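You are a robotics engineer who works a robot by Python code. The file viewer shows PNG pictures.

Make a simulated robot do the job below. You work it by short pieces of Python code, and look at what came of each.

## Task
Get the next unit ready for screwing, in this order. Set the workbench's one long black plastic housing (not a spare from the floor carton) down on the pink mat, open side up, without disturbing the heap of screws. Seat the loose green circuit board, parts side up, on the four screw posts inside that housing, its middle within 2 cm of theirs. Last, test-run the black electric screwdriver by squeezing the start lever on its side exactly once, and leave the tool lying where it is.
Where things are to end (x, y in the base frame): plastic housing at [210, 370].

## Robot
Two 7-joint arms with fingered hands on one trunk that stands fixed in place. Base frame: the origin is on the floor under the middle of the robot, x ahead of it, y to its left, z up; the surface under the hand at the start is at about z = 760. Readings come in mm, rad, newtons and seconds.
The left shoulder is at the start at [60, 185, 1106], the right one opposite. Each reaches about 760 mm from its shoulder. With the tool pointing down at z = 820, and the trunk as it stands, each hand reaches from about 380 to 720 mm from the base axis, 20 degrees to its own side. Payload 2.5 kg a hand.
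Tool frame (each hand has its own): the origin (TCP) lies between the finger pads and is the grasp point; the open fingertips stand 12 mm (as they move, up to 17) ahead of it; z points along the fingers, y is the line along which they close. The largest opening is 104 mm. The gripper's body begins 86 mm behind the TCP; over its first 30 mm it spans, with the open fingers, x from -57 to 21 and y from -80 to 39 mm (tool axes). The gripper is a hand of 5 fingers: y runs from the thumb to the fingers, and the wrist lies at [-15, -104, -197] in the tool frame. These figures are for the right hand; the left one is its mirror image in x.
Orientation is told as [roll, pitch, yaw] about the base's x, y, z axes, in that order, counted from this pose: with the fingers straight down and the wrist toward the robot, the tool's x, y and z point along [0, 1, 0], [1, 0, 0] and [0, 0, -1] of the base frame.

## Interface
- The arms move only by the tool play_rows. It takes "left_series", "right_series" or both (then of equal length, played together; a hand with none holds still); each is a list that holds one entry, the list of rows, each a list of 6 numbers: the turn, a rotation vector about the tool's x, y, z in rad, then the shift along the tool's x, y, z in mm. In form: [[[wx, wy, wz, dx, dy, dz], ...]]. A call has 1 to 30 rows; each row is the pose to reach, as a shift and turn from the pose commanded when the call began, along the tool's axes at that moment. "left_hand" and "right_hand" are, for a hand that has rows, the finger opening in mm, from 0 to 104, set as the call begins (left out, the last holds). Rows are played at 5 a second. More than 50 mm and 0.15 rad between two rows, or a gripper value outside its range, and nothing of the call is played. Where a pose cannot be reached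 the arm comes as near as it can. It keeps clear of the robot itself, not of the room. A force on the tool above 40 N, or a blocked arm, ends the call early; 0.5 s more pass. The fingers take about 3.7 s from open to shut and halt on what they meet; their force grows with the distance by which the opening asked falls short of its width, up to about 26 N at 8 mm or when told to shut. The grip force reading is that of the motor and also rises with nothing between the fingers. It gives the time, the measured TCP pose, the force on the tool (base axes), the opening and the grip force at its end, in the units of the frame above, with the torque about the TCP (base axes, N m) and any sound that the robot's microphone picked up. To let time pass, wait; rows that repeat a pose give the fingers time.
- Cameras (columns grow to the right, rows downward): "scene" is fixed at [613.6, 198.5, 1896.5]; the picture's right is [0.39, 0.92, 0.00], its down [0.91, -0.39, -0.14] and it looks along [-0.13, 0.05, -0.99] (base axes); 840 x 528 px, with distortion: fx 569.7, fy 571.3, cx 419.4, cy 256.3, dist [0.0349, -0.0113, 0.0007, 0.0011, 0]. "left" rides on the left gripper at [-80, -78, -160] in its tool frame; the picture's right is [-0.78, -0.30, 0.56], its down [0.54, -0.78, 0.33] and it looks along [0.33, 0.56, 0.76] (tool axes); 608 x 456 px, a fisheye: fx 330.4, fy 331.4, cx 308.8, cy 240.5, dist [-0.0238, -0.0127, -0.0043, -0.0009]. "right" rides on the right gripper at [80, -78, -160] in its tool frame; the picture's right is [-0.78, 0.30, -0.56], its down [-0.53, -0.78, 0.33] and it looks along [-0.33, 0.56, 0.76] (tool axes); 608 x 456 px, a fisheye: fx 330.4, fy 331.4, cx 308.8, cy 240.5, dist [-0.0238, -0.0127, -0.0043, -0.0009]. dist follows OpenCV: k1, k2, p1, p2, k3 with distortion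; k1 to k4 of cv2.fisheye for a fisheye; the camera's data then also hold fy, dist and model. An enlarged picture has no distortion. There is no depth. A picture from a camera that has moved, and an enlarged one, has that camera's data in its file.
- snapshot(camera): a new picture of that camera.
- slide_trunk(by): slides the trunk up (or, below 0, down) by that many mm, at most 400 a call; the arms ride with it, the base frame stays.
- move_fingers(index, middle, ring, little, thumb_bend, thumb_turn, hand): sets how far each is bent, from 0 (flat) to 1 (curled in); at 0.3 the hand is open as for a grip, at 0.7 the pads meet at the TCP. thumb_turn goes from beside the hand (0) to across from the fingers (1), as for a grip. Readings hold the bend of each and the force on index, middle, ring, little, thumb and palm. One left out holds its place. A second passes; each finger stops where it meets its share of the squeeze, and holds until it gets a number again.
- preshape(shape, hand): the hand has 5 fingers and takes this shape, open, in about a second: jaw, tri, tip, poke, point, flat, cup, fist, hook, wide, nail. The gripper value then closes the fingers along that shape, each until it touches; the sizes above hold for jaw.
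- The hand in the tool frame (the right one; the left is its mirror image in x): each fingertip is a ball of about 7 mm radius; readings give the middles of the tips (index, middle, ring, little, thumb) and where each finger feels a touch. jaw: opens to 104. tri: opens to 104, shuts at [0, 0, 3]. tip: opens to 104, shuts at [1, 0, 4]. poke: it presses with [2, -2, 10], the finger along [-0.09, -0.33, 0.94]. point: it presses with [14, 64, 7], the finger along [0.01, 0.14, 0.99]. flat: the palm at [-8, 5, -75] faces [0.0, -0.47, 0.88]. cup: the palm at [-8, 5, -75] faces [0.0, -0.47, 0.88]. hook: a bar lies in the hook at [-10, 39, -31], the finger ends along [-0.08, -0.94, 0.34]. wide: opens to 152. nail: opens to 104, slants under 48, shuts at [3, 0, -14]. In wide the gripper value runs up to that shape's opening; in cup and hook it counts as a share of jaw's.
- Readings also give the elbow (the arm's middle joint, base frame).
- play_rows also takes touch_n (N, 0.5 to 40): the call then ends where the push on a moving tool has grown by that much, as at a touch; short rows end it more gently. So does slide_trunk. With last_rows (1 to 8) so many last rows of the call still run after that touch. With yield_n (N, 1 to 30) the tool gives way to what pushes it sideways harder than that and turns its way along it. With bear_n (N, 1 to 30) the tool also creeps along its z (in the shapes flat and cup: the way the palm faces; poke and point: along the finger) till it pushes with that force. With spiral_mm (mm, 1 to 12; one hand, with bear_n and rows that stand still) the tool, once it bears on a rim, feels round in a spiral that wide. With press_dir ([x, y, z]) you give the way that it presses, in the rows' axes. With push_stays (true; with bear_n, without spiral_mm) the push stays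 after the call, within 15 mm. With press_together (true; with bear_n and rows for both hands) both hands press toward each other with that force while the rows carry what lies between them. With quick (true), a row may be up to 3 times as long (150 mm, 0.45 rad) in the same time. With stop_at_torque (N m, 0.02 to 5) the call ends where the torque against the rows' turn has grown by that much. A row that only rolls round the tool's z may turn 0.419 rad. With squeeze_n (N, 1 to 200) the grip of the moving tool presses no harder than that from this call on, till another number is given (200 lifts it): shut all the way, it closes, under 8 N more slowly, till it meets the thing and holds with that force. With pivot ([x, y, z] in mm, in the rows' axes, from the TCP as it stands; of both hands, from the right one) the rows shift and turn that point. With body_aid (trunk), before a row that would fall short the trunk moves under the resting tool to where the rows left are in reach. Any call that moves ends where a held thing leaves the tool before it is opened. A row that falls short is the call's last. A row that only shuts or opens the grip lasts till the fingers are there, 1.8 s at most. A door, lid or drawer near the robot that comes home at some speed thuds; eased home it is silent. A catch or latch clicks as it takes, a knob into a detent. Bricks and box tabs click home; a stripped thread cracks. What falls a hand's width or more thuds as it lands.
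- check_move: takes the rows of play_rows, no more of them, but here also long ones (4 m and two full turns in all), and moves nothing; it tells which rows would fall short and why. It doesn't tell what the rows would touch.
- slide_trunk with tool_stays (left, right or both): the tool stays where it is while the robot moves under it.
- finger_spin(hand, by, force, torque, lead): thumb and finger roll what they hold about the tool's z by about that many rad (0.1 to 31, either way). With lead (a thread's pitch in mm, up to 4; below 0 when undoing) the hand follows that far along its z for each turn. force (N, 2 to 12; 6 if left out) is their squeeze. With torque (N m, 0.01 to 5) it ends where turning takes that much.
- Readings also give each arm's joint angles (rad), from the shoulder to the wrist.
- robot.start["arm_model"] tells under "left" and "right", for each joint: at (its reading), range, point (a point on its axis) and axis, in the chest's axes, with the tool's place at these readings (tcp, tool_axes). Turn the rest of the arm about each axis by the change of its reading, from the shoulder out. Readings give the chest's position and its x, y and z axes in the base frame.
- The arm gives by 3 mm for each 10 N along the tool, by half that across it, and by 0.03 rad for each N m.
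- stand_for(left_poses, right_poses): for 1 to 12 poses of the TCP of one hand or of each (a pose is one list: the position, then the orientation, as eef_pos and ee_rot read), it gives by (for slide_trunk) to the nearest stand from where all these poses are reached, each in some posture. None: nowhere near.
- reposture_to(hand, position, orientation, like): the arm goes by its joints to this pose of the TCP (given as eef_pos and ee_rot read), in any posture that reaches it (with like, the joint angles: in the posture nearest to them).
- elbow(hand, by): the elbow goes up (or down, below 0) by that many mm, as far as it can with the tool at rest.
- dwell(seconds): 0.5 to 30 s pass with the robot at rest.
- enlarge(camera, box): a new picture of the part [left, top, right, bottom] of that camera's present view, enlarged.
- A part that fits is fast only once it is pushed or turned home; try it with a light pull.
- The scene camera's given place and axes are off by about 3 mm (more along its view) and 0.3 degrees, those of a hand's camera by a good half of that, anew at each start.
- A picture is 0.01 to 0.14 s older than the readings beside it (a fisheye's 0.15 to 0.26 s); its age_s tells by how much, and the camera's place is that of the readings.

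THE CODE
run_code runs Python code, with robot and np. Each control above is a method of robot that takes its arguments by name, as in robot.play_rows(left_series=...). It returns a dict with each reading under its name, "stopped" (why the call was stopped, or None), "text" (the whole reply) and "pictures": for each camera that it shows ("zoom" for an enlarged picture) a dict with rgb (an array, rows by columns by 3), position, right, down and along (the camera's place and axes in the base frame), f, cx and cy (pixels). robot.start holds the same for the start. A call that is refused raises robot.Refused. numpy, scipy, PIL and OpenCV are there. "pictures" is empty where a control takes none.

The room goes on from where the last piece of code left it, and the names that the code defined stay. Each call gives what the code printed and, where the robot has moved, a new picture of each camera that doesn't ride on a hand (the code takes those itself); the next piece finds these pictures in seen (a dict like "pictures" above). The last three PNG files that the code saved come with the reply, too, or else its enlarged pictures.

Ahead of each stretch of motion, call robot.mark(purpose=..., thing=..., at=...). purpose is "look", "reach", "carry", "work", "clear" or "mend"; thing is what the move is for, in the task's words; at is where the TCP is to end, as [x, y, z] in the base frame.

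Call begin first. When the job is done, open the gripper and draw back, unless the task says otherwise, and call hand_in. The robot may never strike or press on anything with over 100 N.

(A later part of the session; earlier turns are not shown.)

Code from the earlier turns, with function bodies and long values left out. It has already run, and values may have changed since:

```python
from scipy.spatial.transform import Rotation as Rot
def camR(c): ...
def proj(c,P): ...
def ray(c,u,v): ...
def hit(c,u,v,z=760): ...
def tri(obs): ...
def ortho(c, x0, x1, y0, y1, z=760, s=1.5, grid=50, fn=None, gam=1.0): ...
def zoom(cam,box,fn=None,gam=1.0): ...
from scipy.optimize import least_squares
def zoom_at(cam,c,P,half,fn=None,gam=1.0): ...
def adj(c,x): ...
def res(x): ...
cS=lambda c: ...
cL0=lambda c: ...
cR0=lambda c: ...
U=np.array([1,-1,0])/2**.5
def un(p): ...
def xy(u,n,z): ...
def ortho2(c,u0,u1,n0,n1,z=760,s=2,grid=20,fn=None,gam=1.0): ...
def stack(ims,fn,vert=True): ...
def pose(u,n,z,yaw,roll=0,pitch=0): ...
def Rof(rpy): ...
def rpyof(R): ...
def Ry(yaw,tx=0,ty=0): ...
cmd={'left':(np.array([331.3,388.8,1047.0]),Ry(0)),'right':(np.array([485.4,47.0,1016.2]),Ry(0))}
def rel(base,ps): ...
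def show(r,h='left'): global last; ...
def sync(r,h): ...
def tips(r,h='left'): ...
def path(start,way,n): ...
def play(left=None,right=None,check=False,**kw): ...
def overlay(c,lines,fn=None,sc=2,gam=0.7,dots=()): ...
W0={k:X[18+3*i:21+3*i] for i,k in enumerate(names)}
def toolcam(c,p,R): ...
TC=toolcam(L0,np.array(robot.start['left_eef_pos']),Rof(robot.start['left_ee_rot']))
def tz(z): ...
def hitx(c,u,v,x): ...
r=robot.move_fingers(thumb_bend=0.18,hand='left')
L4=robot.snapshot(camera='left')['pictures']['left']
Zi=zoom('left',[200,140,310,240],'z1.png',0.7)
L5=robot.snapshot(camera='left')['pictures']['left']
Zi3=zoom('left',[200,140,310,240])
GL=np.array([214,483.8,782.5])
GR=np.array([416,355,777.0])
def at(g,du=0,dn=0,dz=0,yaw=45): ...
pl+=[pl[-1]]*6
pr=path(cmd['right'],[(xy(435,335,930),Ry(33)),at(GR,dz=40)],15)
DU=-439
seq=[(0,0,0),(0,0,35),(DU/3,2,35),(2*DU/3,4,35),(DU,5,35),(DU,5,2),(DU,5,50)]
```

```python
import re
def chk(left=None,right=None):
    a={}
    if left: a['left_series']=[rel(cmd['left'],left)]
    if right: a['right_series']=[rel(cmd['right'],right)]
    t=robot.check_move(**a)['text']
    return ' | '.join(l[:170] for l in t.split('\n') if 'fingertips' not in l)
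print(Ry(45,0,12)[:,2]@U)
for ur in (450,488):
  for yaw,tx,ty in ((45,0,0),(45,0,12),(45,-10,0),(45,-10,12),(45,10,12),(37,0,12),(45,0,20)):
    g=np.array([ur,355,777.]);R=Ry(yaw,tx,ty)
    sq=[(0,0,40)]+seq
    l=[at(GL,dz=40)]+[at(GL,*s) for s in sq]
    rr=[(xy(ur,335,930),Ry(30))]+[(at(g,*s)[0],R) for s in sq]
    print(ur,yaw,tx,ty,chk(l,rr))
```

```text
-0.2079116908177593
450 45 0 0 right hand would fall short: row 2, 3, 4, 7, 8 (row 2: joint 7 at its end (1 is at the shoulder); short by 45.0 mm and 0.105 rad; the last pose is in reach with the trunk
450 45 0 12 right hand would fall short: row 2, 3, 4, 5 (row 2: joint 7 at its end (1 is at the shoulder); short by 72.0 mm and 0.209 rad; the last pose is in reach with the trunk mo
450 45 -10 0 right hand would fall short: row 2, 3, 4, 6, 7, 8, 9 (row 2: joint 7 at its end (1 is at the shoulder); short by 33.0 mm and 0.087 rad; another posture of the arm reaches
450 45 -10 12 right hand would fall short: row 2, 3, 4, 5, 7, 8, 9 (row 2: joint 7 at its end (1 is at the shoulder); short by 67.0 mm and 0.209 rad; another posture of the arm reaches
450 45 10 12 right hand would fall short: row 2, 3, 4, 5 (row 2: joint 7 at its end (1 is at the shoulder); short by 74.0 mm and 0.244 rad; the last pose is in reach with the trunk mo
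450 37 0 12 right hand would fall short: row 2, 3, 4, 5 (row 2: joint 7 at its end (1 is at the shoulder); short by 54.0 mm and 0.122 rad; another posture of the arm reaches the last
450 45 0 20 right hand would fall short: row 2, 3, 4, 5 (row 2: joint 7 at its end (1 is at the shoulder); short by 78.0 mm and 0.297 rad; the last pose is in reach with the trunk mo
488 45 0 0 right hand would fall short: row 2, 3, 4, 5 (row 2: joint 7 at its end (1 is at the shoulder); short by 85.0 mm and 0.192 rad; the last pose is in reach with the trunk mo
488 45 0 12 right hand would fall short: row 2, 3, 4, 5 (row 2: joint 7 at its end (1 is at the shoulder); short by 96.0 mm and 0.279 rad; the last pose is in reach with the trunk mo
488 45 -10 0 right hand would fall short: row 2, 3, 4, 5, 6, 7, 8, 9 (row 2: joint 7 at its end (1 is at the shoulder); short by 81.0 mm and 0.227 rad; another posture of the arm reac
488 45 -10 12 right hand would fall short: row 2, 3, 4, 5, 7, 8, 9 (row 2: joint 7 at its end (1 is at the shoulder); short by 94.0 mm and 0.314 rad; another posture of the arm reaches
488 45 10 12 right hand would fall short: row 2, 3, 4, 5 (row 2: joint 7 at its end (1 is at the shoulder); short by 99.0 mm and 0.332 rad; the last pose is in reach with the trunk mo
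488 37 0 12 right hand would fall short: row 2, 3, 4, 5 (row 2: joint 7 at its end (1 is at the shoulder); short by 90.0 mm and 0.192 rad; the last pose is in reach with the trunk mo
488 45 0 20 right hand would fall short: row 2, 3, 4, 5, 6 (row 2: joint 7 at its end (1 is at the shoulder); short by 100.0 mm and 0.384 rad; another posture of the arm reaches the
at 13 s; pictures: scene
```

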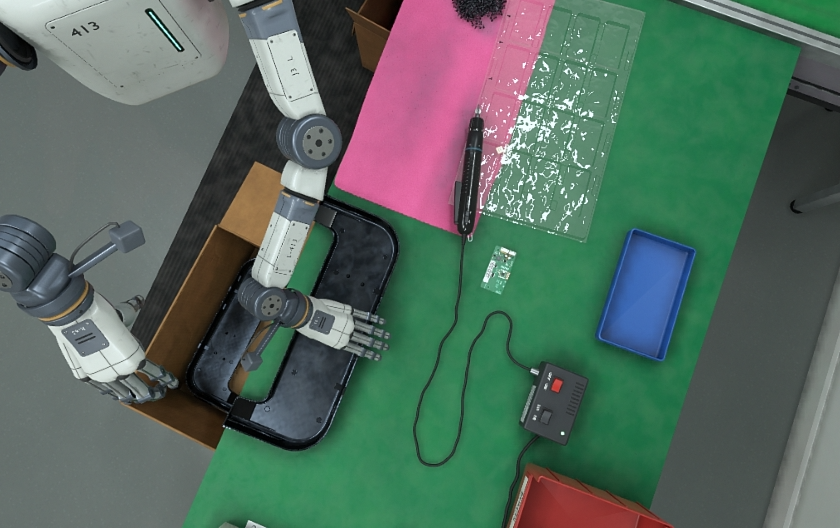

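```python
AM=robot.start['arm_model']
def fk(h,q,chest=np.array([0,0,1216.])):
    m=AM[h];R=np.eye(3);t=np.zeros(3);P=[]
    for i in range(7):
        a=np.array(m['axis'][i]);a=a/np.linalg.norm(a);p=np.array(m['point'][i]);P.append(R@p+t+chest)
        Ri=Rot.from_rotvec(a*(q[i]-m['at'][i])).as_matrix(); t=t+R@(p-Ri@p);R=R@Ri
    return R@np.array(m['tcp'])+t+chest,R@np.array(m['tool_axes']).T,P
def ik(h,p,R,q0,ez=None,chest=np.array([0,0,1216.]),lim=True):
    rg=np.array(AM[h]['range'])
    if not lim: rg=rg.copy();rg[4:]=[-9,9]
    def f(q):
        a,B,P=fk(h,q,chest);e=list(a-p)+list(200*Rot.from_matrix(R.T@B).as_rotvec())+list(0.3*(q-q0))
        if ez is not None:e.append(0.1*(P[3][2]-ez))
        return e
    s=least_squares(f,np.clip(q0,rg[:,0]+1e-3,rg[:,1]-1e-3),bounds=(rg[:,0],rg[:,1]))
    return s.x,np.linalg.norm(s.fun[:6]),fk(h,s.x,chest)[2][3]
qr=np.array(r['right_joint angles']);print(fk('right',qr)[0],r['right_eef_pos'])
for ur,ty in((416,0),(450,0),(480,0),(480,8)):
    for du in(0,-220,-439):
        for ez in(1180,1130,1080):
            q,e,el=ik('right',xy(ur+du,357,790),Ry(45,0,ty),qr,ez,lim=False);print(ur,ty,du,ez,q,round(e,1),el.round())
```

```text
[ 484.924 -123.235 1125.896] [484.3, -124.1, 1126.2]
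416 0 0 1180 [ 1.483  0.149 -2.566  0.995  0.01   0.136 -4.239] 0.1 [ 326. -214. 1176.]
416 0 0 1130 [ 1.266  0.328 -1.983  0.995 -1.436  0.346 -3.299] 0.0 [ 307. -255. 1130.]
416 0 0 1080 [ 1.008  0.362 -1.428  0.995 -1.86   0.599 -3.342] 0.0 [ 281. -262. 1080.]
416 0 -220 1180 [ 1.491 -0.094 -2.407  1.517 -2.694  0.563 -1.376] 0.0 [ 325. -146. 1180.]
416 0 -220 1130 [ 1.286  0.076 -2.115  1.517 -2.636  0.692 -1.796] 0.0 [ 317. -189. 1130.]
416 0 -220 1080 [ 1.06   0.17  -1.82   1.517 -2.657  0.813 -2.121] 0.0 [ 293. -212. 1080.]
416 0 -439 1180 [ 0.881 -0.401 -1.97   1.303 -2.812  1.111 -1.799] 3.2 [ 241.  -63. 1056.]
416 0 -439 1130 [ 0.862 -0.401 -1.955  1.295 -2.825  1.119 -1.819] 2.1 [ 238.  -63. 1053.]
416 0 -439 1080 [ 0.841 -0.401 -1.939  1.287 -2.839  1.127 -1.84 ] 0.8 [ 235.  -62. 1050.]
450 0 0 1180 [ 1.427  0.15  -2.566  0.804  0.08   0.282 -4.33 ] 0.3 [ 323. -215. 1161.]
450 0 0 1130 [ 1.272  0.283 -2.038  0.8   -0.968  0.378 -3.742] 0.0 [ 310. -243. 1130.]
450 0 0 1080 [ 1.009  0.313 -1.337  0.8   -1.7    0.634 -3.615] 0.0 [ 285. -250. 1080.]
450 0 -220 1180 [ 1.491 -0.01  -2.401  1.49  -2.691  0.488 -1.451] 0.0 [ 328. -169. 1180.]
450 0 -220 1130 [ 1.282  0.156 -2.084  1.49  -2.589  0.624 -1.913] 0.0 [ 315. -210. 1130.]
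450 0 -220 1080 [ 1.051  0.24  -1.765  1.49  -2.593  0.757 -2.25 ] 0.0 [ 290. -230. 1080.]
450 0 -439 1180 [ 1.122 -0.401 -2.138  1.377 -2.658  1.005 -1.595] 1.7 [ 273.  -64. 1101.]
450 0 -439 1130 [ 1.112 -0.401 -2.131  1.371 -2.663  1.012 -1.606] 0.7 [ 272.  -64. 1099.]
450 0 -439 1080 [ 1.024 -0.359 -2.048  1.367 -2.725  1.055 -1.706] 0.0 [ 266.  -74. 1080.]
480 0 0 1180 [ 1.346  0.125 -2.566  0.559  0.101  0.445 -4.358] 1.0 [ 319. -208. 1140.]
480 0 0 1130 [ 1.29   0.172 -2.295  0.536 -0.308  0.468 -4.193] 0.0 [ 314. -217. 1129.]
480 0 0 1080 [ 1.007  0.213 -1.135  0.536 -1.656  0.713 -3.902] 0.0 [ 291. -224. 1080.]
480 0 -220 1180 [ 1.491  0.053 -2.399  1.452 -2.668  0.414 -1.529] 0.0 [ 328. -186. 1180.]
480 0 -220 1130 [ 1.278  0.217 -2.057  1.452 -2.522  0.562 -2.036] 0.0 [ 313. -226. 1130.]
480 0 -220 1080 [ 1.041  0.292 -1.714  1.452 -2.519  0.71  -2.379] 0.0 [ 287. -244. 1080.]
480 0 -439 1180 [ 1.282 -0.401 -2.256  1.431 -2.595  0.901 -1.447] 0.8 [ 289.  -65. 1135.]
480 0 -439 1130 [ 1.261 -0.391 -2.237  1.427 -2.605  0.916 -1.474] 0.0 [ 288.  -68. 1130.]
480 0 -439 1080 [ 1.045 -0.263 -2.017  1.427 -2.735  1.03  -1.744] 0.0 [ 277.  -97. 1080.]
480 8 0 1180 [ 1.226  0.075 -2.566  0.253  0.179  0.71  -4.34 ] 7.2 [ 308. -194. 1109.]
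480 8 0 1130 [ 1.201  0.059 -2.565  0.192  0.176  0.741 -4.334] 6.8 [ 306. -190. 1103.]
480 8 0 1080 [ 1.035  0.025 -0.194  0.178 -2.267  0.894 -4.218] 6.7 [ 302. -188. 1095.]
480 8 -220 1180 [ 1.492  0.082 -2.428  1.391 -2.695  0.217 -1.437] 0.0 [ 328. -194. 1180.]
480 8 -220 1130 [ 1.276  0.251 -2.053  1.391 -2.297  0.399 -2.195] 0.0 [ 312. -235. 1130.]
480 8 -220 1080 [ 1.034  0.323 -1.682  1.391 -2.282  0.591 -2.545] 0.0 [ 284. -252. 1080.]
480 8 -439 1180 [ 1.383 -0.401 -2.357  1.456 -2.638  0.697 -1.206] 0.4 [ 296.  -67. 1157.]
480 8 -439 1130 [ 1.272 -0.311 -2.235  1.455 -2.653  0.766 -1.395] 0.0 [ 297.  -87. 1130.]
480 8 -439 1080 [ 1.058 -0.184 -2.003  1.455 -2.718  0.878 -1.705] 0.0 [ 284. -118. 1080.]
at 13 s; pictures: none, as the robot has not moved
```

```python
for dz in (60,90,120,150):
  for ur,tx,ty in ((440,0,0),(460,0,0),(480,0,0),(440,0,8),(460,8,0)):
    g=np.array([ur,355,777.+dz]);R=Ry(45,tx,ty);gl=GL+[0,0,dz]
    sq=[(0,0,40)]+seq
    l=[at(gl,dz=40)]+[at(gl,*s) for s in sq]
    rr=[(xy(ur,335,930+dz),Ry(30))]+[(at(g,*s)[0],R) for s in sq]
    print(dz,ur,tx,ty,chk(l,rr))
for zz in (830,860):
  for ez in (1130,1090):
    q,e,el=ik('right',xy(475,355,zz),Ry(45),np.array([1.1,0.3,-1.4,0.8,1.3,-0.6,-0.3]),ez);print(zz,ez,q,e,el)
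    for s in np.linspace(0,1,7):
        a,B,_=fk('right',qr+(q-qr)*s);print('   ',un(a).round(),np.degrees(rpyof(B)).round())
```

```text
60 440 0 0 right hand would fall short: row 2, 3, 4, 8 (row 2: joint 7 at its end (1 is at the shoulder); short by 28.0 mm and 0.07 rad; no clear posture reaches the last pose from 
60 460 0 0 right hand would fall short: row 2, 3, 4 (row 2: joint 7 at its end (1 is at the shoulder); short by 51.0 mm and 0.122 rad; the last pose is in reach with the trunk moved
60 480 0 0 right hand would fall short: row 2, 3, 4, 5 (row 2: joint 7 at its end (1 is at the shoulder); short by 67.0 mm and 0.157 rad; the last pose is in reach with the trunk mo
60 440 0 8 right hand would fall short: row 2, 3, 4, 5 (row 2: joint 7 at its end (1 is at the shoulder); short by 53.0 mm and 0.14 rad; the last pose is in reach with the trunk mov
60 460 8 0 right hand would fall short: row 2, 3, 4, 5 (row 2: joint 7 at its end (1 is at the shoulder); short by 57.0 mm and 0.157 rad; the last pose is in reach with the trunk mo
90 440 0 0 right hand would fall short: row 2, 3, 4 (row 2: joint 7 at its end (1 is at the shoulder); short by 26.0 mm and 0.07 rad; the last pose is in reach with the trunk moved 
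90 460 0 0 right hand would fall short: row 2, 3, 4 (row 2: joint 7 at its end (1 is at the shoulder); short by 51.0 mm and 0.122 rad; the last pose is in reach with the trunk moved
90 480 0 0 right hand would fall short: row 2, 3, 4, 5 (row 2: joint 7 at its end (1 is at the shoulder); short by 73.0 mm and 0.175 rad; the last pose is in reach with the trunk mo
90 440 0 8 right hand would fall short: row 2, 3, 4, 5 (row 2: joint 7 at its end (1 is at the shoulder); short by 50.0 mm and 0.14 rad; the last pose is in reach with the trunk mov
90 460 8 0 right hand would fall short: row 2, 3, 4, 5 (row 2: joint 7 at its end (1 is at the shoulder); short by 57.0 mm and 0.157 rad; the last pose is in reach with the trunk mo
120 440 0 0 right hand would fall short: row 2, 3, 4 (row 2: joint 7 at its end (1 is at the shoulder); short by 27.0 mm and 0.07 rad; the last pose is in reach with the trunk moved 
120 460 0 0 right hand would fall short: row 2, 3, 4 (row 2: joint 7 at its end (1 is at the shoulder); short by 53.0 mm and 0.122 rad; the last pose is in reach with the trunk moved
120 480 0 0 right hand would fall short: row 2, 3, 4, 5 (row 2: joint 7 at its end (1 is at the shoulder); short by 74.0 mm and 0.175 rad; the last pose is in reach with the trunk mo
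120 440 0 8 right hand would fall short: row 2, 3, 4, 5 (row 2: joint 7 at its end (1 is at the shoulder); short by 50.0 mm and 0.14 rad; the last pose is in reach with the trunk mov
120 460 8 0 right hand would fall short: row 2, 3, 4, 5 (row 2: joint 7 at its end (1 is at the shoulder); short by 60.0 mm and 0.157 rad; the last pose is in reach with the trunk mo
150 440 0 0 right hand would fall short: row 2, 3, 4 (row 2: joint 7 at its end (1 is at the shoulder); short by 28.0 mm and 0.07 rad; the last pose is in reach with the trunk moved 
150 460 0 0 right hand would fall short: row 2, 3, 4 (row 2: joint 7 at its end (1 is at the shoulder); short by 53.0 mm and 0.122 rad; the last pose is in reach with the trunk moved
150 480 0 0 right hand would fall short: row 2, 3, 4, 5 (row 2: joint 7 at its end (1 is at the shoulder); short by 77.0 mm and 0.175 rad; the last pose is in reach with the trunk mo
150 440 0 8 right hand would fall short: row 2, 3, 4, 5 (row 2: joint 7 at its end (1 is at the shoulder); short by 48.0 mm and 0.14 rad; the last pose is in reach with the trunk mov
150 460 8 0 right hand would fall short: row 2, 3, 4, 5 (row 2: joint 7 at its end (1 is at the shoulder); short by 61.0 mm and 0.157 rad; the last pose is in reach with the trunk mo
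830 1130 [ 1.243  0.373 -1.72   0.833  1.844 -0.567 -0.513] 0.001665280399321634 [ 303.868 -264.928 1129.885]
    [ 430.  256. 1126.] [0. 0. 0.]
    [ 299.  305. 1111.] [41. 32.  5.]
    [ 265.  375. 1184.] [109.  61.  37.]
    [ 365.  453. 1212.] [-151.   50.   97.]
    [ 502.  477. 1115.] [-99.  17.  98.]
    [549. 426. 948.] [-51.  -4.  75.]
    [475. 355. 830.] [-0.  0. 45.]
830 1090 [ 1.037  0.35  -1.193  0.833  1.383 -0.769 -0.5  ] 0.0005010599740603186 [ 287.485 -260.226 1090.03 ]
    [ 430.  256. 1126.] [0. 0. 0.]
    [ 307.  322. 1132.] [44. 26.  6.]
    [ 282.  390. 1224.] [107.  50.  30.]
    [ 395.  452. 1269.] [-167.   45.   77.]
    [ 543.  468. 1170.] [-108.   17.   87.]
    [581. 424. 977.] [-55.  -4.  69.]
    [475. 355. 830.] [-0. -0. 45.]
860 1130 [ 1.222  0.43  -1.528  0.943  1.61  -0.685 -0.389] 0.00046887199664621905 [ 298.71  -279.289 1129.958]
    [ 430.  256. 1126.] [0. 0. 0.]
    [ 303.  311. 1122.] [42. 29.  5.]
    [ 270.  377. 1204.] [107.  57.  32.]
    [ 370.  446. 1245.] [-157.   49.   90.]
    [ 509.  470. 1157.] [-103.   17.   95.]
    [556. 426. 987.] [-53.  -5.  73.]
    [475. 355. 860.] [-0.  0. 45.]
860 1090 [ 1.022  0.378 -1.064  0.943  1.255 -0.881 -0.428] 0.0004596134868864241 [ 284.675 -268.286 1090.058]
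    [ 430.  256. 1126.] [0. 0. 0.]
    [ 306.  325. 1141.] [45. 24.  6.]
    [ 281.  390. 1242.] [107.  47.  29.]
    [ 396.  443. 1297.] [-170.   43.   73.]
    [ 546.  458. 1204.] [-111.   15.   84.]
    [ 585.  420. 1009.] [-56.  -5.  67.]
    [475. 355. 860.] [-0. -0. 45.]
at 13 s; pictures: scene
```

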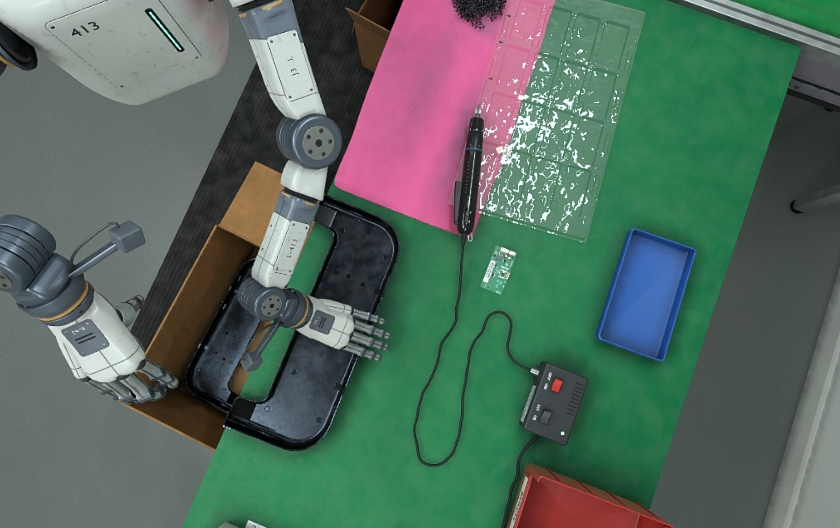

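```python
import itertools,time
t0=time.time()
for ur,yaw,tx,ty in itertools.product((455,470,485),(30,38),(0,8),(-14,-7,0)):
    g=np.array([ur,355,777.]);R=Ry(yaw,tx,ty)
    sq=[(0,0,40),(0,0,0),(0,0,28),(DU/2,2,28),(DU,5,28),(DU,5,2)]
    l=[at(GL,dz=40)]+[at(GL,*s) for s in sq]
    rr=[(xy(ur,335,930),Ry(20))]+[(at(g,*s)[0],R) for s in sq]
    print(ur,yaw,tx,ty,chk(l,rr)[:150].replace('(1 is at the shoulder)','').replace('hand would fall short',''))
print(time.time()-t0)
```

```text
455 30 0 -14 right : row 6, 7 (row 6: the arm would meet the robot's body; short by 79.0 mm and 0.0 rad; no clear posture reaches the last pos
455 30 0 -7 right : row 6, 7 (row 6: the arm would meet the robot's body; short by 52.0 mm and 0.0 rad; no clear posture reaches the last pos
455 30 0 0 right : row 6, 7 (row 6: the arm would meet the robot's body; short by 24.0 mm and 0.0 rad; no clear posture reaches the last pos
455 30 8 -14 right : row 6, 7 (row 6: the arm would meet the robot's body; short by 92.0 mm and 0.0 rad; no clear posture reaches the last pos
455 30 8 -7 right : row 6, 7 (row 6: the arm would meet the robot's body; short by 64.0 mm and 0.0 rad; no clear posture reaches the last pos
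455 30 8 0 right : row 3, 6, 7 (row 3: joint 7 at its end ; short by 23.0 mm and 0.0 rad; no clear posture reaches the
455 38 0 -14 right : row 6, 7 (row 6: the arm would meet the robot's body; short by 61.0 mm and 0.0 rad; no clear posture reaches the last pos
455 38 0 -7 right : row 6, 7 (row 6: the arm would meet the robot's body; short by 34.0 mm and 0.0 rad; no clear posture reaches the last pos
455 38 0 0 right : row 2, 3, 4, 6, 7 (row 2: joint 7 at its end ; short by 13.0 mm and 0.035 rad; the last pose is in 
455 38 8 -14 right : row 6, 7 (row 6: the arm would meet the robot's body; short by 78.0 mm and 0.0 rad; no clear posture reaches the last pos
455 38 8 -7 right : row 3, 6, 7 (row 3: joint 7 at its end ; short by 30.0 mm and 0.0 rad; no clear posture reaches the
455 38 8 0 right : row 2, 3, 4, 6, 7 (row 2: joint 7 at its end ; short by 25.0 mm and 0.07 rad; no clear posture reac
470 30 0 -14 right : row 6, 7 (row 6: the arm would meet the robot's body; short by 65.0 mm and 0.0 rad; no clear posture reaches the last pos
470 30 0 -7 right : row 6, 7 (row 6: the arm would meet the robot's body; short by 36.0 mm and 0.0 rad; no clear posture reaches the last pos
470 30 0 0 right : row 3, 6, 7 (row 3: joint 7 at its end ; short by 5.0 mm and 0.0 rad; the last pose is in reach wit
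470 30 8 -14 right : row 6, 7 (row 6: the arm would meet the robot's body; short by 78.0 mm and 0.0 rad; no clear posture reaches the last pos
470 30 8 -7 right : row 6, 7 (row 6: the arm would meet the robot's body; short by 51.0 mm and 0.0 rad; no clear posture reaches the last pos
470 30 8 0 right : row 2, 3, 4, 6, 7 (row 2: joint 7 at its end ; short by 8.0 mm and 0.017 rad; no clear posture reac
470 38 0 -14 right : row 6, 7 (row 6: the arm would meet the robot's body; short by 46.0 mm and 0.0 rad; no clear posture reaches the last pos
470 38 0 -7 right : row 3, 6, 7 (row 3: joint 7 at its end ; short by 6.0 mm and 0.0 rad; no clear posture reaches the 
470 38 0 0 right : row 2, 3, 4 (row 2: joint 7 at its end ; short by 25.0 mm and 0.07 rad; the last pose is in reach w
470 38 8 -14 right : row 6, 7 (row 6: the arm would meet the robot's body; short by 66.0 mm and 0.0 rad; no clear posture reaches the last pos
470 38 8 -7 right : row 2, 3, 4, 6, 7 (row 2: joint 7 at its end ; short by 13.0 mm and 0.035 rad; no clear posture rea
470 38 8 0 right : row 2, 3, 4, 5, 6, 7 (row 2: joint 7 at its end ; short by 35.0 mm and 0.105 rad; the last pose is 
485 30 0 -14 right : row 6, 7 (row 6: the arm would meet the robot's body; short by 50.0 mm and 0.0 rad; no clear posture reaches the last pos
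485 30 0 -7 right : row 6, 7 (row 6: the arm would meet the robot's body; short by 22.0 mm and 0.0 rad; no clear posture reaches the last pos
485 30 0 0 right : row 2, 3, 4 (row 2: joint 7 at its end ; short by 4.0 mm and 0.0 rad; the last pose is in reach wit
485 30 8 -14 right : row 6, 7 (row 6: the arm would meet the robot's body; short by 64.0 mm and 0.0 rad; no clear posture reaches the last pos
485 30 8 -7 right : row 3, 6, 7 (row 3: joint 7 at its end ; short by 23.0 mm and 0.0 rad; no clear posture reaches the
485 30 8 0 right : row 2, 3, 4, 7 (row 2: joint 7 at its end ; short by 24.0 mm and 0.052 rad; the last pose is in rea
485 38 0 -14 right : row 6, 7 (row 6: the arm would meet the robot's body; short by 31.0 mm and 0.0 rad; no clear posture reaches the last pos
485 38 0 -7 right : row 2, 3, 4, 6, 7 (row 2: joint 7 at its end ; short by 6.0 mm and 0.017 rad; the last pose is in r
485 38 0 0 right : row 2, 3, 4, 5 (row 2: joint 7 at its end ; short by 37.0 mm and 0.105 rad; another posture of the 
485 38 8 -14 right : row 3, 6, 7 (row 3: joint 7 at its end ; short by 15.0 mm and 0.0 rad; no clear posture reaches the
485 38 8 -7 right : row 2, 3, 4, 6, 7 (row 2: joint 7 at its end ; short by 26.0 mm and 0.087 rad; no clear posture rea
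485 38 8 0 right : row 2, 3, 4, 5 (row 2: joint 7 at its end ; short by 46.0 mm and 0.14 rad; another posture of the a
37.17152667045593
at 13 s; pictures: scene
```

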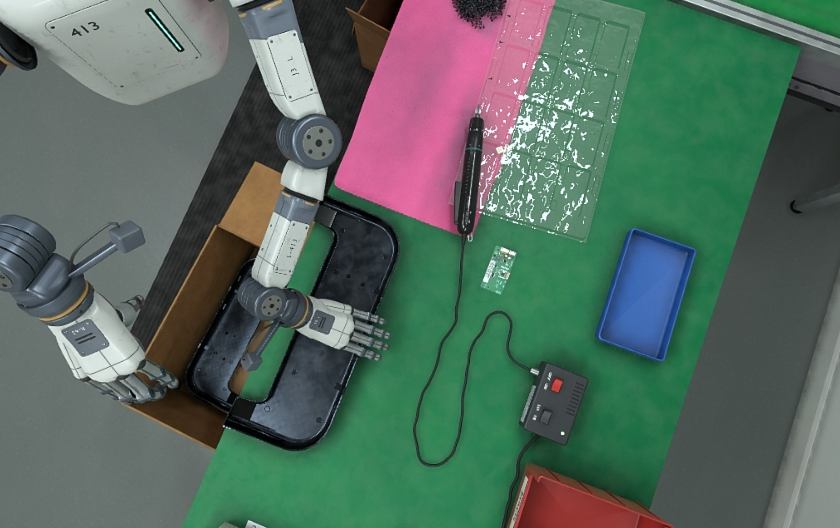

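```python
for dz,ur,yaw,tx in itertools.product((0,50,90),(450,470),(30,36),(-6,-12)):
    g=np.array([ur,355,777.+dz]);R=Ry(yaw,tx,0);gl=GL+[0,0,dz]
    sq=[(0,0,40),(0,0,0),(0,0,28),(DU/2,2,28),(DU,5,28),(DU,5,2)]
    l=[at(gl,dz=40)]+[at(gl,*s) for s in sq]
    rr=[(xy(ur,335,930+dz),Ry(20))]+[(at(g,*s)[0],R) for s in sq]
    print(dz,ur,yaw,tx,chk(l,rr)[:150].replace('(1 is at the shoulder)','').replace('hand would fall short',''))
```

```text
0 450 30 -6 right : row 6, 7 (row 6: the arm would meet the robot's body; short by 30.0 mm and 0.0 rad; no clear posture reaches the last pos
0 450 30 -12 right : row 5, 6, 7 (row 5: joint 5 at its end ; short by 119.0 mm and 0.0 rad; no clear posture reaches th
0 450 36 -6 right : row 6, 7 (row 6: the arm would meet the robot's body; short by 18.0 mm and 0.0 rad; the last pose is in reach with the tr
0 450 36 -12 right : row 5, 6, 7 (row 5: joint 5, 7 at its end ; short by 67.0 mm and 0.017 rad; the last pose is in rea
0 470 30 -6 right : row 6, 7 (row 6: the arm would meet the robot's body; short by 9.0 mm and 0.0 rad; the last pose is in reach with the tru
0 470 30 -12 right : row 5, 6, 7 (row 5: joint 5 at its end ; short by 98.0 mm and 0.0 rad; the last pose is in reach wi
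0 470 36 -6 right : row 3, 4, 7 (row 3: joint 7 at its end ; short by 41.0 mm and 0.017 rad; the last pose is in reach 
0 470 36 -12 right : row 5, 6, 7 (row 5: joint 5 at its end ; short by 45.0 mm and 0.017 rad; another posture of the arm
50 450 30 -6 right : row 6, 7 (row 6: the arm would meet the robot's body; short by 17.0 mm and 0.0 rad; no clear posture reaches the last pos
50 450 30 -12 right : row 5, 6, 7 (row 5: joint 5 at its end ; short by 86.0 mm and 0.0 rad; no clear posture reaches the
50 450 36 -6 right : row 6, 7 (row 6: the arm would meet the robot's body; short by 4.0 mm and 0.0 rad; the last pose is in reach with the tru
50 450 36 -12 right : row 5, 6, 7 (row 5: joint 5 at its end ; short by 47.0 mm and 0.0 rad; the last pose is in reach wi
50 470 30 -6 right : row 7 (row 7: the arm would meet the robot's body; short by 6.0 mm and 0.0 rad; the last pose is in reach with the trunk 
50 470 30 -12 right : row 5, 6, 7 (row 5: joint 5 at its end ; short by 66.0 mm and 0.0 rad; the last pose is in reach wi
50 470 36 -6 right : row 3 (row 3: joint 7 at its end ; short by 8.0 mm and 0.0 rad; another posture of the arm reaches 
50 470 36 -12 right : row 5, 6, 7 (row 5: joint 5 at its end ; short by 26.0 mm and 0.0 rad; another posture of the arm r
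90 450 30 -6 right : row 6, 7 (row 6: the arm would meet the robot's body; short by 16.0 mm and 0.0 rad; no clear posture reaches the last pos
90 450 30 -12 right : row 6, 7 (row 6: the arm would meet the robot's body; short by 11.0 mm and 0.0 rad; no clear posture reaches the last pos
90 450 36 -6 every row is in reach
90 450 36 -12 right : row 7 (row 7: the arm would meet the robot's body; short by 6.0 mm and 0.0 rad; the last pose is in reach with the trunk 
90 470 30 -6 every row is in reach
90 470 30 -12 every row is in reach
90 470 36 -6 every row is in reach
90 470 36 -12 every row is in reach
at 13 s; pictures: scene
```

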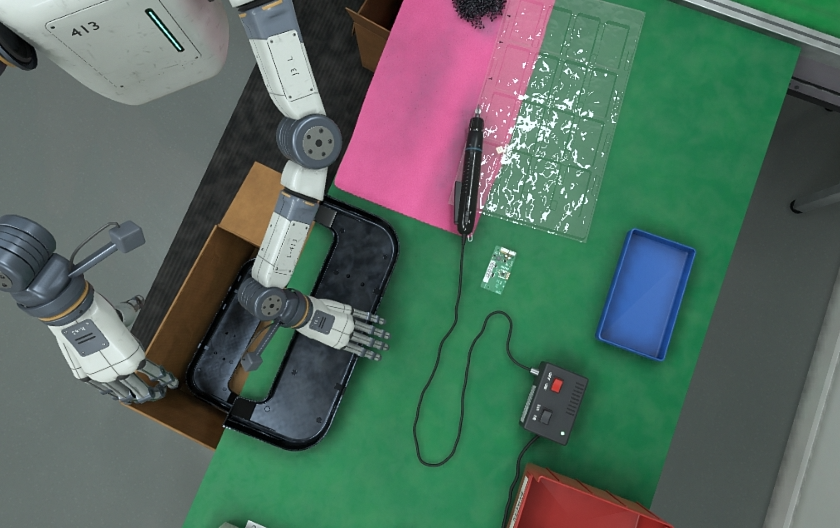

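```python
GL=np.array([200,483.8,784.0])
for dz,ur,yaw,tx,du in ((90,462,38,-8,-445),(90,462,41,-8,-445),(100,462,38,-8,-448),(100,462,41,-9,-448),(110,462,40,-10,-448),(110,462,43,-10,-448),(100,470,37,-9,-452),(100,470,40,-9,-452)):
    g=np.array([ur,355,777.+dz]);R=Ry(yaw,tx,0);gl=GL+[0,0,dz]
    sq=[(0,0,40),(0,0,-3),(0,0,28),(du/2,2,28),(du,5,28),(du,5,0),(du,5,40)]
    l=[at(gl,dz=40)]+[at(gl,*s) for s in sq]
    rr=[(xy(ur,335,930+dz),Ry(20))]+[(at(g,*s)[0],R) for s in sq]
    print(dz,ur,yaw,tx,chk(l,rr)[:150].replace('(1 is at the shoulder)','').replace('hand would fall short',''))
```

```text
90 462 38 -8 every row is in reach
90 462 41 -8 right : row 3, 4 (row 3: joint 7 at its end ; short by 44.0 mm and 0.017 rad; the last pose is in reach wit
100 462 38 -8 every row is in reach
100 462 41 -9 right : row 3, 4 (row 3: joint 7 at its end ; short by 44.0 mm and 0.017 rad; the last pose is in reach wit
110 462 40 -10 right : row 3 (row 3: joint 7 at its end ; short by 15.0 mm and 0.0 rad; the last pose is in reach with the
110 462 43 -10 right : row 2, 3, 4 (row 2: joint 7 at its end ; short by 15.0 mm and 0.052 rad; the last pose is in reach 
100 470 37 -9 every row is in reach
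100 470 40 -9 right : row 2, 3, 4 (row 2: joint 7 at its end ; short by 8.0 mm and 0.035 rad; the last pose is in reach w
at 13 s; pictures: scene
```

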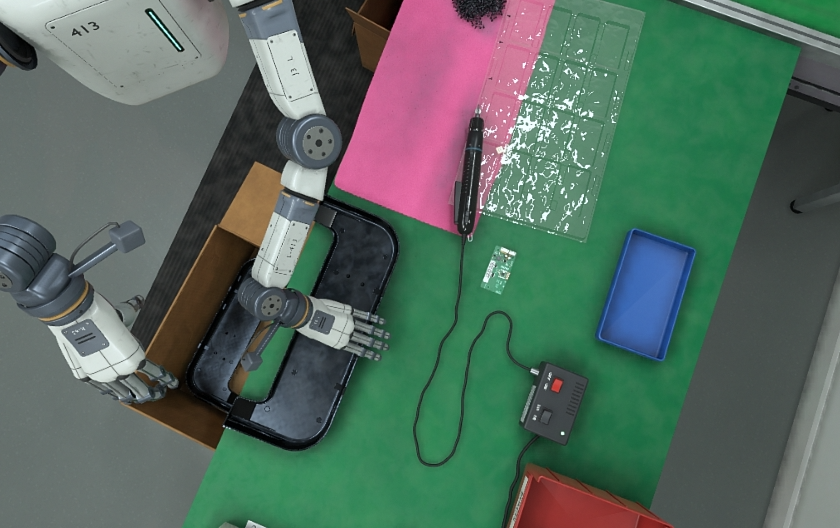

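```python
GR=np.array([462,354.8,777.5]);RR=Ry(36,-8,0)
def atR(du=0,dn=0,dz=0): return (at(GR,du,dn,dz)[0],RR)
robot.mark(purpose='mend',thing='plastic housing',at=[float(v) for v in at(GL)[0]])
r=robot.slide_trunk(by=-100,tool_stays='left'); show(r); sync(r,'left');sync(r,'right')
pl=path(cmd['left'],[(xy(325,440,822),Ry(45)),at(GL,dz=36)],11); pl+=[pl[-1]]*3
pr=path(cmd['right'],[(xy(462,325,925),Ry(22,-5,0)),atR(dz=36)],14)
c=chk(pl,pr);print(c)
if c.startswith('every'):
    r=play(pl,pr,left_hand=24,right_hand=24); show(r,'right'); print(tips(r),tips(r,'right'))
```

```text
t 15.4 stopped None
left pos [547.   60.8 786.7] un [343.795 429.78  786.7  ] rot [-0.057 -0.115 44.863] F [0.0, 0.0, -0.6] T [0.0, 0.01, 0.01]
 width 146.9 grip 0.1 ff [0.1, 0.1, 0.0, 0.0, 0.0, 0.0] tips [[-11.0, 92.4, -20.0], [9.6, 98.7, -10.6], [31.7, 94.2, -19.5], [53.7, 76.1, -36.0], [16.1, -66.6, -3.8]]
 q [1.019, 0.112, -1.168, 1.175, 0.295, -1.702, 1.651] elbow [293.5, 195.8, 981.3] chest [0.3, -0.3, 1116.0]
every row is in reach
t 18.7 stopped None
left pos [484.1 200.6 819.4] un [200.465 484.156 819.4  ] rot [-0.057 -0.115 44.863] F [0.0, 0.1, -0.3] T [0.0, 0.01, 0.02]
 width 29.7 grip 3.2 ff [0.0, 0.1, 0.0, 0.0, 0.1, 0.1] tips [[-5.2, 18.7, 3.8], [11.6, 28.1, 4.2], [27.3, 34.1, 0.6], [42.6, 21.2, -11.7], [-0.5, -20.1, 3.0]]
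 q [0.866, 0.667, -1.025, 1.82, 0.401, -1.813, 1.597] elbow [236.3, 339.9, 981.8] chest [-0.8, 0.4, 1117.3]
  EXTRA left joints allow a turn about the tool's z of [3.316, -2.094]
  EXTRA right joints allow a turn about the tool's z of [2.094, 0.0]
t 18.7 stopped None
right pos [579.  -77.  813.3] un [463.862 354.968 813.3  ] rot [-0.115 -8.021 36.096] F [0.0, -0.1, 0.2] T [-0.03, -0.01, -0.02]
 width 23.1 grip 0.1 ff [0.0, 0.1, 0.0, 0.0, 0.1, 0.1] tips [[5.7, 19.3, 3.4], [-11.6, 19.1, 4.2], [-27.0, 19.7, 0.1], [-42.4, 21.9, -11.4], [0.1, -20.2, 3.0]]
 q [1.223, 0.614, -1.464, 1.353, -1.965, 0.639, -2.953] elbow [279.2, -322.1, 1040.3] chest [-0.8, 0.4, 1117.3]
  EXTRA left joints allow a turn about the tool's z of [3.316, -2.094]
  EXTRA right joints allow a turn about the tool's z of [2.094, 0.0]
[[205.713 502.851 815.643]
 [188.936 512.292 815.245]
 [173.247 518.323 818.841]
 [157.904 505.435 831.1  ]
 [200.92  464.061 816.36 ]] [[461.269 375.2   812.615]
 [478.348 372.432 811.829]
 [493.557 370.067 816.003]
 [508.837 368.25  827.728]
 [460.738 335.634 807.51 ]]
at 19 s; pictures: scene
```

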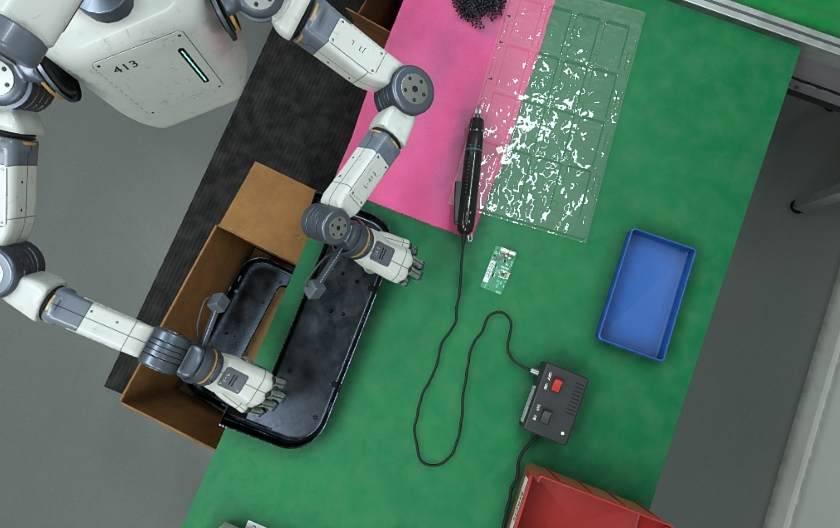

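```python
L6=robot.snapshot(camera='left')['pictures']['left'];R6=robot.snapshot(camera='right')['pictures']['right']
lines=[(xy(190,352.6,779),xy(490,354,779)),(xy(170,486,790),xy(510,487.6,790))]
overlay(L6,lines,'l.png');overlay(R6,lines,'r.png')
ZS2=cS(zoom('scene',[205,190,420,460]))
ortho2(ZS2,80,600,270,530,z=790,s=3,fn='o1.png',gam=0.6)
```

```text
at 19 s; pictures: l.png, r.png, o1.png
```

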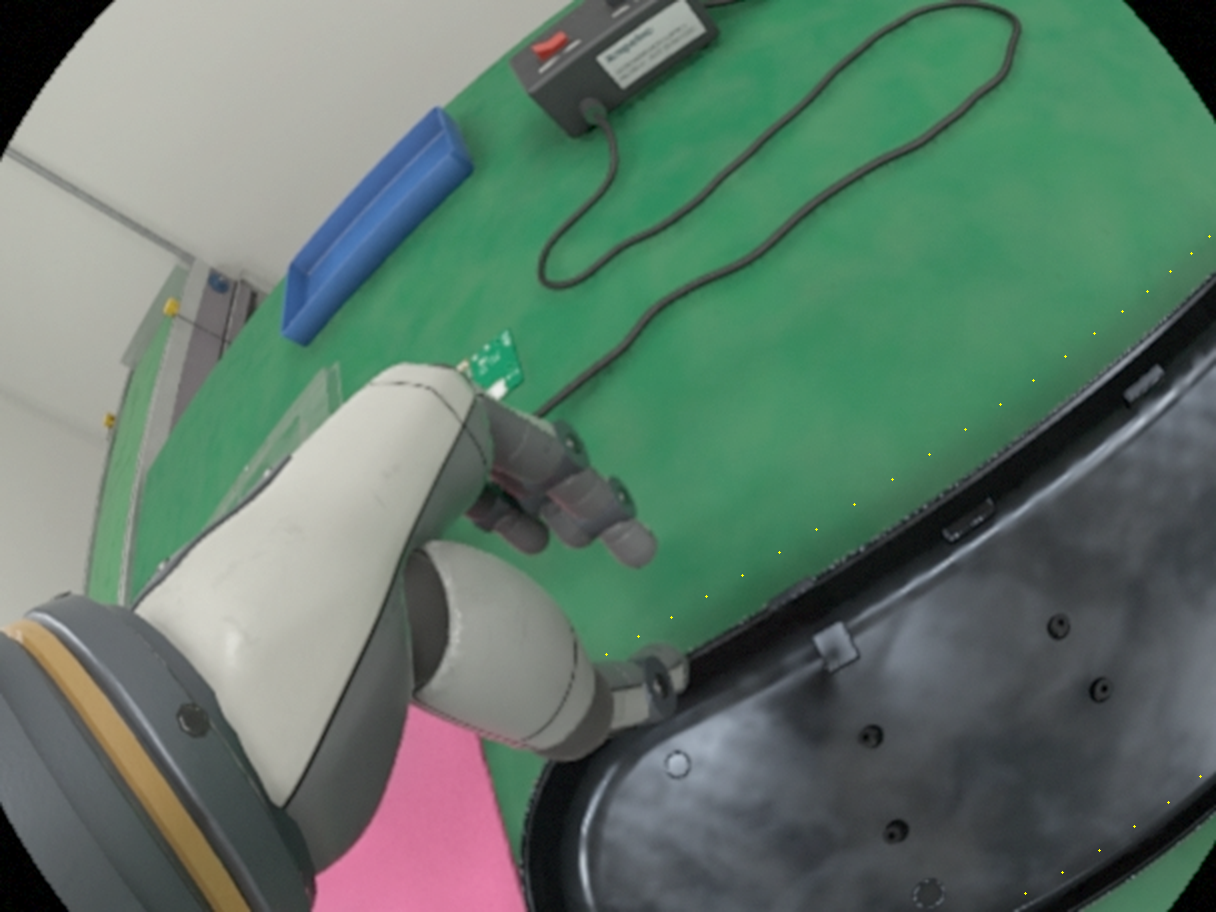

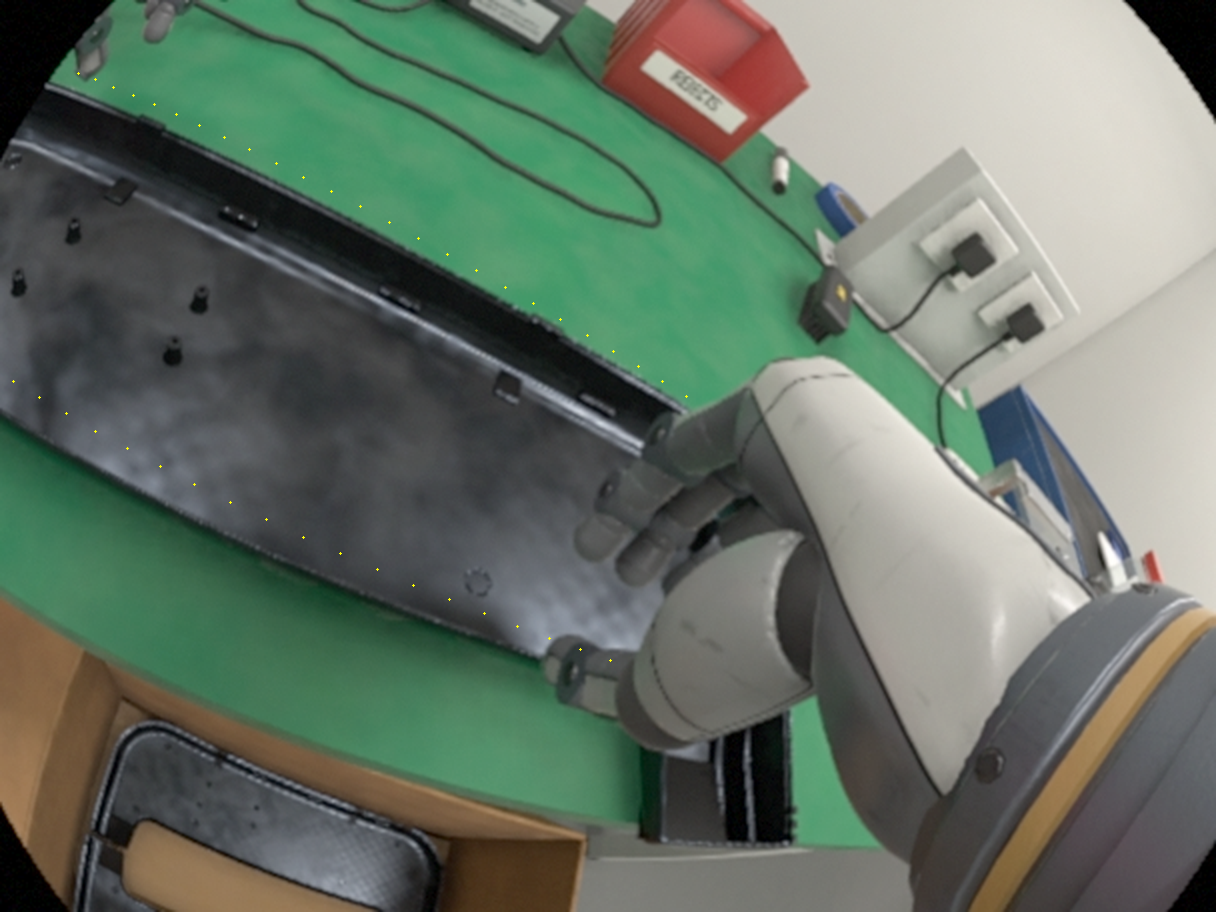

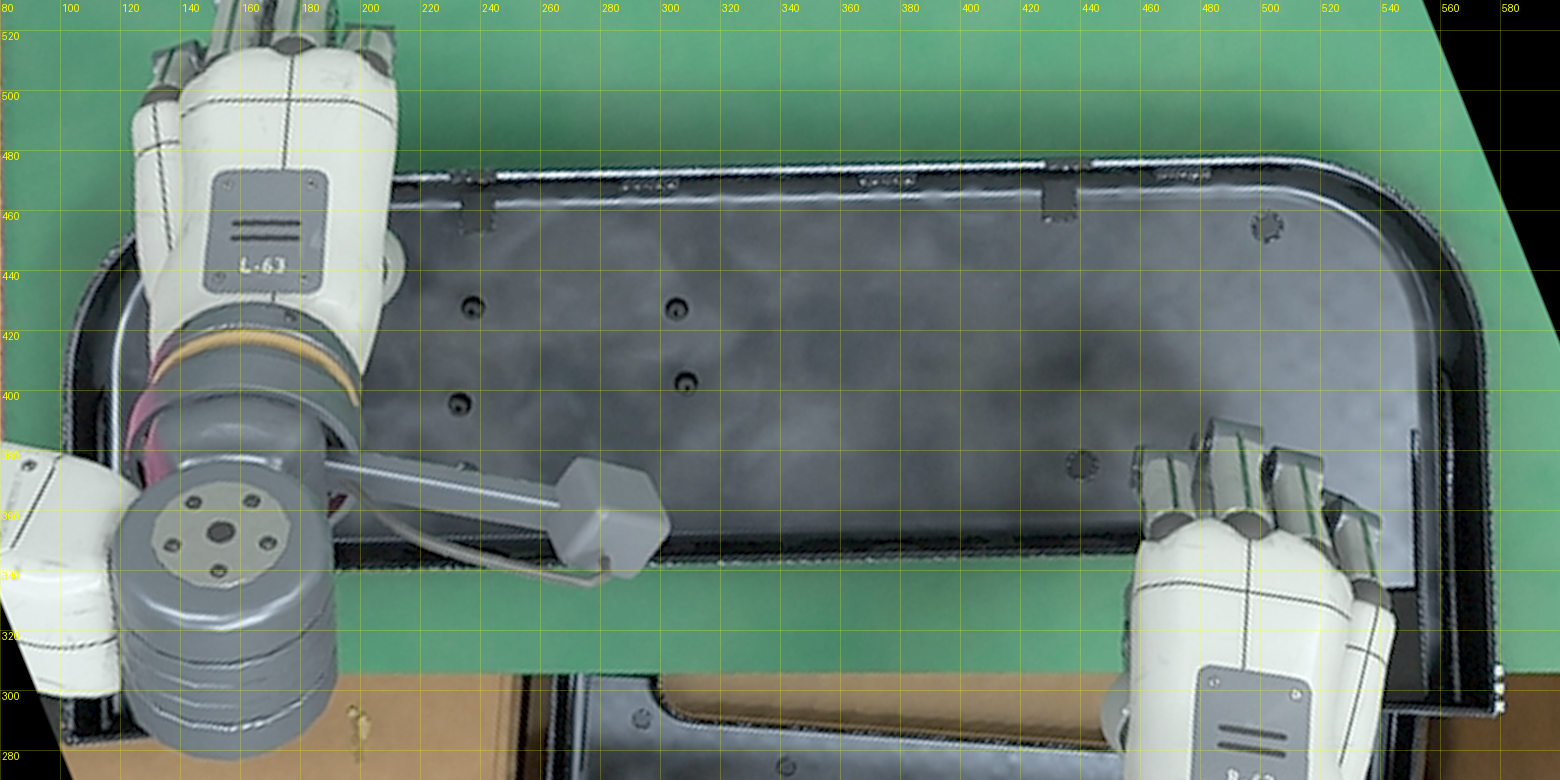

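```python
def h2(u,v): return u/2-.5,v/2-.5
obs={'P1':[(898,831),(18,276)],'P2':[(873,735),(74,224)],'P3':[(1062,625),(201,291)],'P4':[(1104,689),(174,343)]}
cur={}
for k,(a,b) in obs.items():
    p,e=tri([(L6,*h2(*a)),(R6,*h2(*b))]);cur[k]=un(p);print(k,un(p),np.round(e,1),un(W0[k]))
cur['M2']=un(hit(L6,*h2(678,765),762.8));cur['M3']=un(hit(L6,*h2(929,893),762.8));cur['M4']=un(hit(R6,*h2(478,582),762.8))
def fit2(A,B):
    A=np.array(A)[:,:2];B=np.array(B)[:,:2];a=A-A.mean(0);b=B-B.mean(0)
    th=np.arctan2((a[:,0]*b[:,1]-a[:,1]*b[:,0]).sum(),(a*b).sum());R=np.array([[np.cos(th),-np.sin(th)],[np.sin(th),np.cos(th)]])
    t=B.mean(0)-R@A.mean(0);return (lambda p:R@np.array(p)[:2]+t),np.degrees(th),np.abs(A@R.T+t-B).max()
T,th,e=fit2([un(W0[k]) for k in cur],[cur[k] for k in cur]);print(th,e,'centre',T([339.5,401]),'outer',T([202,493.7]),'inner',T([463,363.7]))
```

```text
P1 [234.673 389.978 774.841] [1.3 1.3] [233.291 414.816 771.006]
P2 [239.269 421.774 775.604] [1.4 1.4] [238.327 447.855 771.015]
P3 [306.183 420.823 777.288] [1.1 1.1] [307.854 445.927 771.014]
P4 [309.216 396.658 776.3  ] [0.9 0.9] [310.373 420.668 771.025]
1.4877435774840548 2.9507849014082126 centre [339.583 378.875] outer [199.723 467.973] inner [464.01  344.794]
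at 19 s; pictures: none, as the robot has not moved
```

```python
print(un(hit(L6,*h2(700,651),790)),un(hit(R6,*h2(520,650),779)))
GL=np.array([200,469.0,784.0]);GR=np.array([461,345.3,775.5]);RR=Ry(36,-8,0)
RL=Ry(46.2)
pl=path(cmd['left'],[(at(GL,dn=1,dz=20)[0],RL),(at(GL)[0],RL)],6)
pr=path(cmd['right'],[atR(dn=1,dz=20),atR()],6)
c=chk(pl,pr);print(c)
if c.startswith('every'):
    r=play(pl,pr); show(r,'right'); print(tips(r),tips(r,'right'))
    if not r['stopped'] and max(r['left_finger forces']+r['right_finger forces'])<1.5:
        r=play([cmd['left']],[cmd['right']],left_hand=0,right_hand=0,squeeze_n=20); show(r,'right'); print(tips(r),tips(r,'right'))
L7=robot.snapshot(camera='left')['pictures']['left'];R7=robot.snapshot(camera='right')['pictures']['right']
ZgL=zoom('left',[260,240,400,380],'z1.png',0.6);ZgR=zoom('right',[220,240,360,380],'z2.png',0.6)
```

```text
[203.382 470.743 790.   ] [454.699 346.215 779.   ]
every row is in reach
t 20.4 stopped None
left pos [472.3 189.6 782.6] un [199.899 468.034 782.6  ] rot [-0.172 -0.172 46.238] F [-0.5, -0.2, 0.5] T [0.0, -0.02, -0.02]
 width 23.7 grip 0.1 ff [0.0, 0.1, 0.0, 0.1, 0.0, 0.0] tips [[-5.2, 18.7, 3.8], [10.9, 19.4, 4.6], [27.0, 19.3, 0.1], [42.6, 21.2, -11.7], [0.0, -18.7, 3.0]]
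 q [0.791, 0.628, -1.065, 1.794, 0.325, -1.78, 1.672] elbow [229.6, 331.1, 962.1] chest [-0.9, 0.4, 1117.3]
  EXTRA right_touch [None, None, None, None, [3.0, -22.8, 11.7]]
  EXTRA left joints allow a turn about the tool's z of [3.491, -1.745]
  EXTRA right joints allow a turn about the tool's z of [2.094, 0.0]
t 20.4 stopped None
right pos [569.  -82.9 775.6] un [460.963 343.725 775.6  ] rot [-0.229 -8.193 35.982] F [0.9, -0.4, 0.8] T [-0.05, 0.03, -0.03]
 width 23.2 grip 0.0 ff [0.0, 0.0, 0.0, 0.0, 1.3, 0.0] tips [[5.7, 19.3, 3.4], [-11.6, 19.1, 4.2], [-27.0, 19.7, 0.1], [-42.4, 21.9, -11.4], [0.1, -20.2, 3.0]]
 q [1.148, 0.616, -1.485, 1.323, -2.005, 0.555, -2.957] elbow [272.1, -324.7, 1021.2] chest [-0.9, 0.4, 1117.3]
  EXTRA right_touch [None, None, None, None, [3.0, -22.8, 11.7]]
  EXTRA left joints allow a turn about the tool's z of [3.491, -1.745]
  EXTRA right joints allow a turn about the tool's z of [2.094, 0.0]
[[204.705 486.853 778.872]
 [188.596 487.208 778.026]
 [172.489 486.747 782.477]
 [156.817 488.273 794.236]
 [200.312 449.348 779.544]] [[458.418 363.965 774.963]
 [475.492 361.16  774.211]
 [490.686 358.749 778.415]
 [505.933 356.866 790.172]
 [457.809 324.414 769.751]]
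t 22.3 stopped None
left pos [472.2 189.9 782.4] un [199.616 468.175 782.4  ] rot [-0.115 -0.057 46.123] F [-0.1, 1.3, -0.6] T [-0.03, 0.03, -0.05]
 width 0.3 grip 19.7 ff [11.8, 4.1, 3.3, 0.2, 18.6, 0.0] tips [[-8.8, 3.8, 4.7], [11.7, 4.6, 3.6], [28.1, 5.4, 0.7], [42.5, 2.1, -11.9], [-1.2, -8.0, 1.5]]
 q [0.791, 0.63, -1.065, 1.796, 0.326, -1.778, 1.67] elbow [229.6, 331.1, 962.1] chest [-0.7, 0.4, 1117.3]
  EXTRA left_mean force [0.16, 0.67, -0.18]
  EXTRA left_touch [[-8.5, 0.0, 4.1], [11.3, 0.3, 2.5], [28.5, -0.4, -0.2], None, [-0.8, -2.5, 3.2]]
  EXTRA right_mean force [0.27, -0.36, 0.22]
  EXTRA right_touch [[6.3, 0.2, 3.2], [-10.9, 3.5, 3.9], [-27.9, 7.2, -0.4], [-41.7, 4.8, -4.9], [-0.2, -0.8, 3.0]]
  EXTRA left joints allow a turn about the tool's z of [3.491, -1.745]
  EXTRA right joints allow a turn about the tool's z of [2.094, 0.0]
t 22.3 stopped None
right pos [569.8 -84.8 773.8] un [462.872 342.947 773.8  ] rot [-0.286 -8.021 36.096] F [0.4, -1.4, 0.1] T [-0.08, -0.02, 0.14]
 width 0.1 grip 20.1 ff [7.5, 7.0, 3.0, 0.3, 18.8, 0.1] tips [[7.3, 5.0, 3.2], [-9.9, 8.6, 4.3], [-27.0, 12.8, -0.2], [-42.6, 3.0, -12.0], [-1.4, -6.1, 2.1]]
 q [1.148, 0.618, -1.487, 1.323, -2.005, 0.553, -2.962] elbow [272.1, -324.7, 1021.2] chest [-0.7, 0.4, 1117.3]
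  EXTRA left_mean force [0.16, 0.67, -0.18]
  EXTRA left_touch [[-8.5, 0.0, 4.1], [11.3, 0.3, 2.5], [28.5, -0.4, -0.2], None, [-0.8, -2.5, 3.2]]
  EXTRA right_mean force [0.27, -0.36, 0.22]
  EXTRA right_touch [[6.3, 0.2, 3.2], [-10.9, 3.5, 3.9], [-27.9, 7.2, -0.4], [-41.7, 4.8, -4.9], [-0.2, -0.8, 3.0]]
  EXTRA left joints allow a turn about the tool's z of [3.491, -1.745]
  EXTRA right joints allow a turn about the tool's z of [2.094, 0.0]
[[208.349 472.152 777.721]
 [187.835 472.549 778.781]
 [171.417 473.024 781.649]
 [157.06  469.43  794.217]
 [200.976 460.202 780.894]] [[456.512 349.412 771.293]
 [474.084 350.41  770.791]
 [491.5   351.244 775.918]
 [505.095 337.614 786.312]
 [463.376 337.049 770.876]]
at 22 s; pictures: scene, z1.png, z2.png
```

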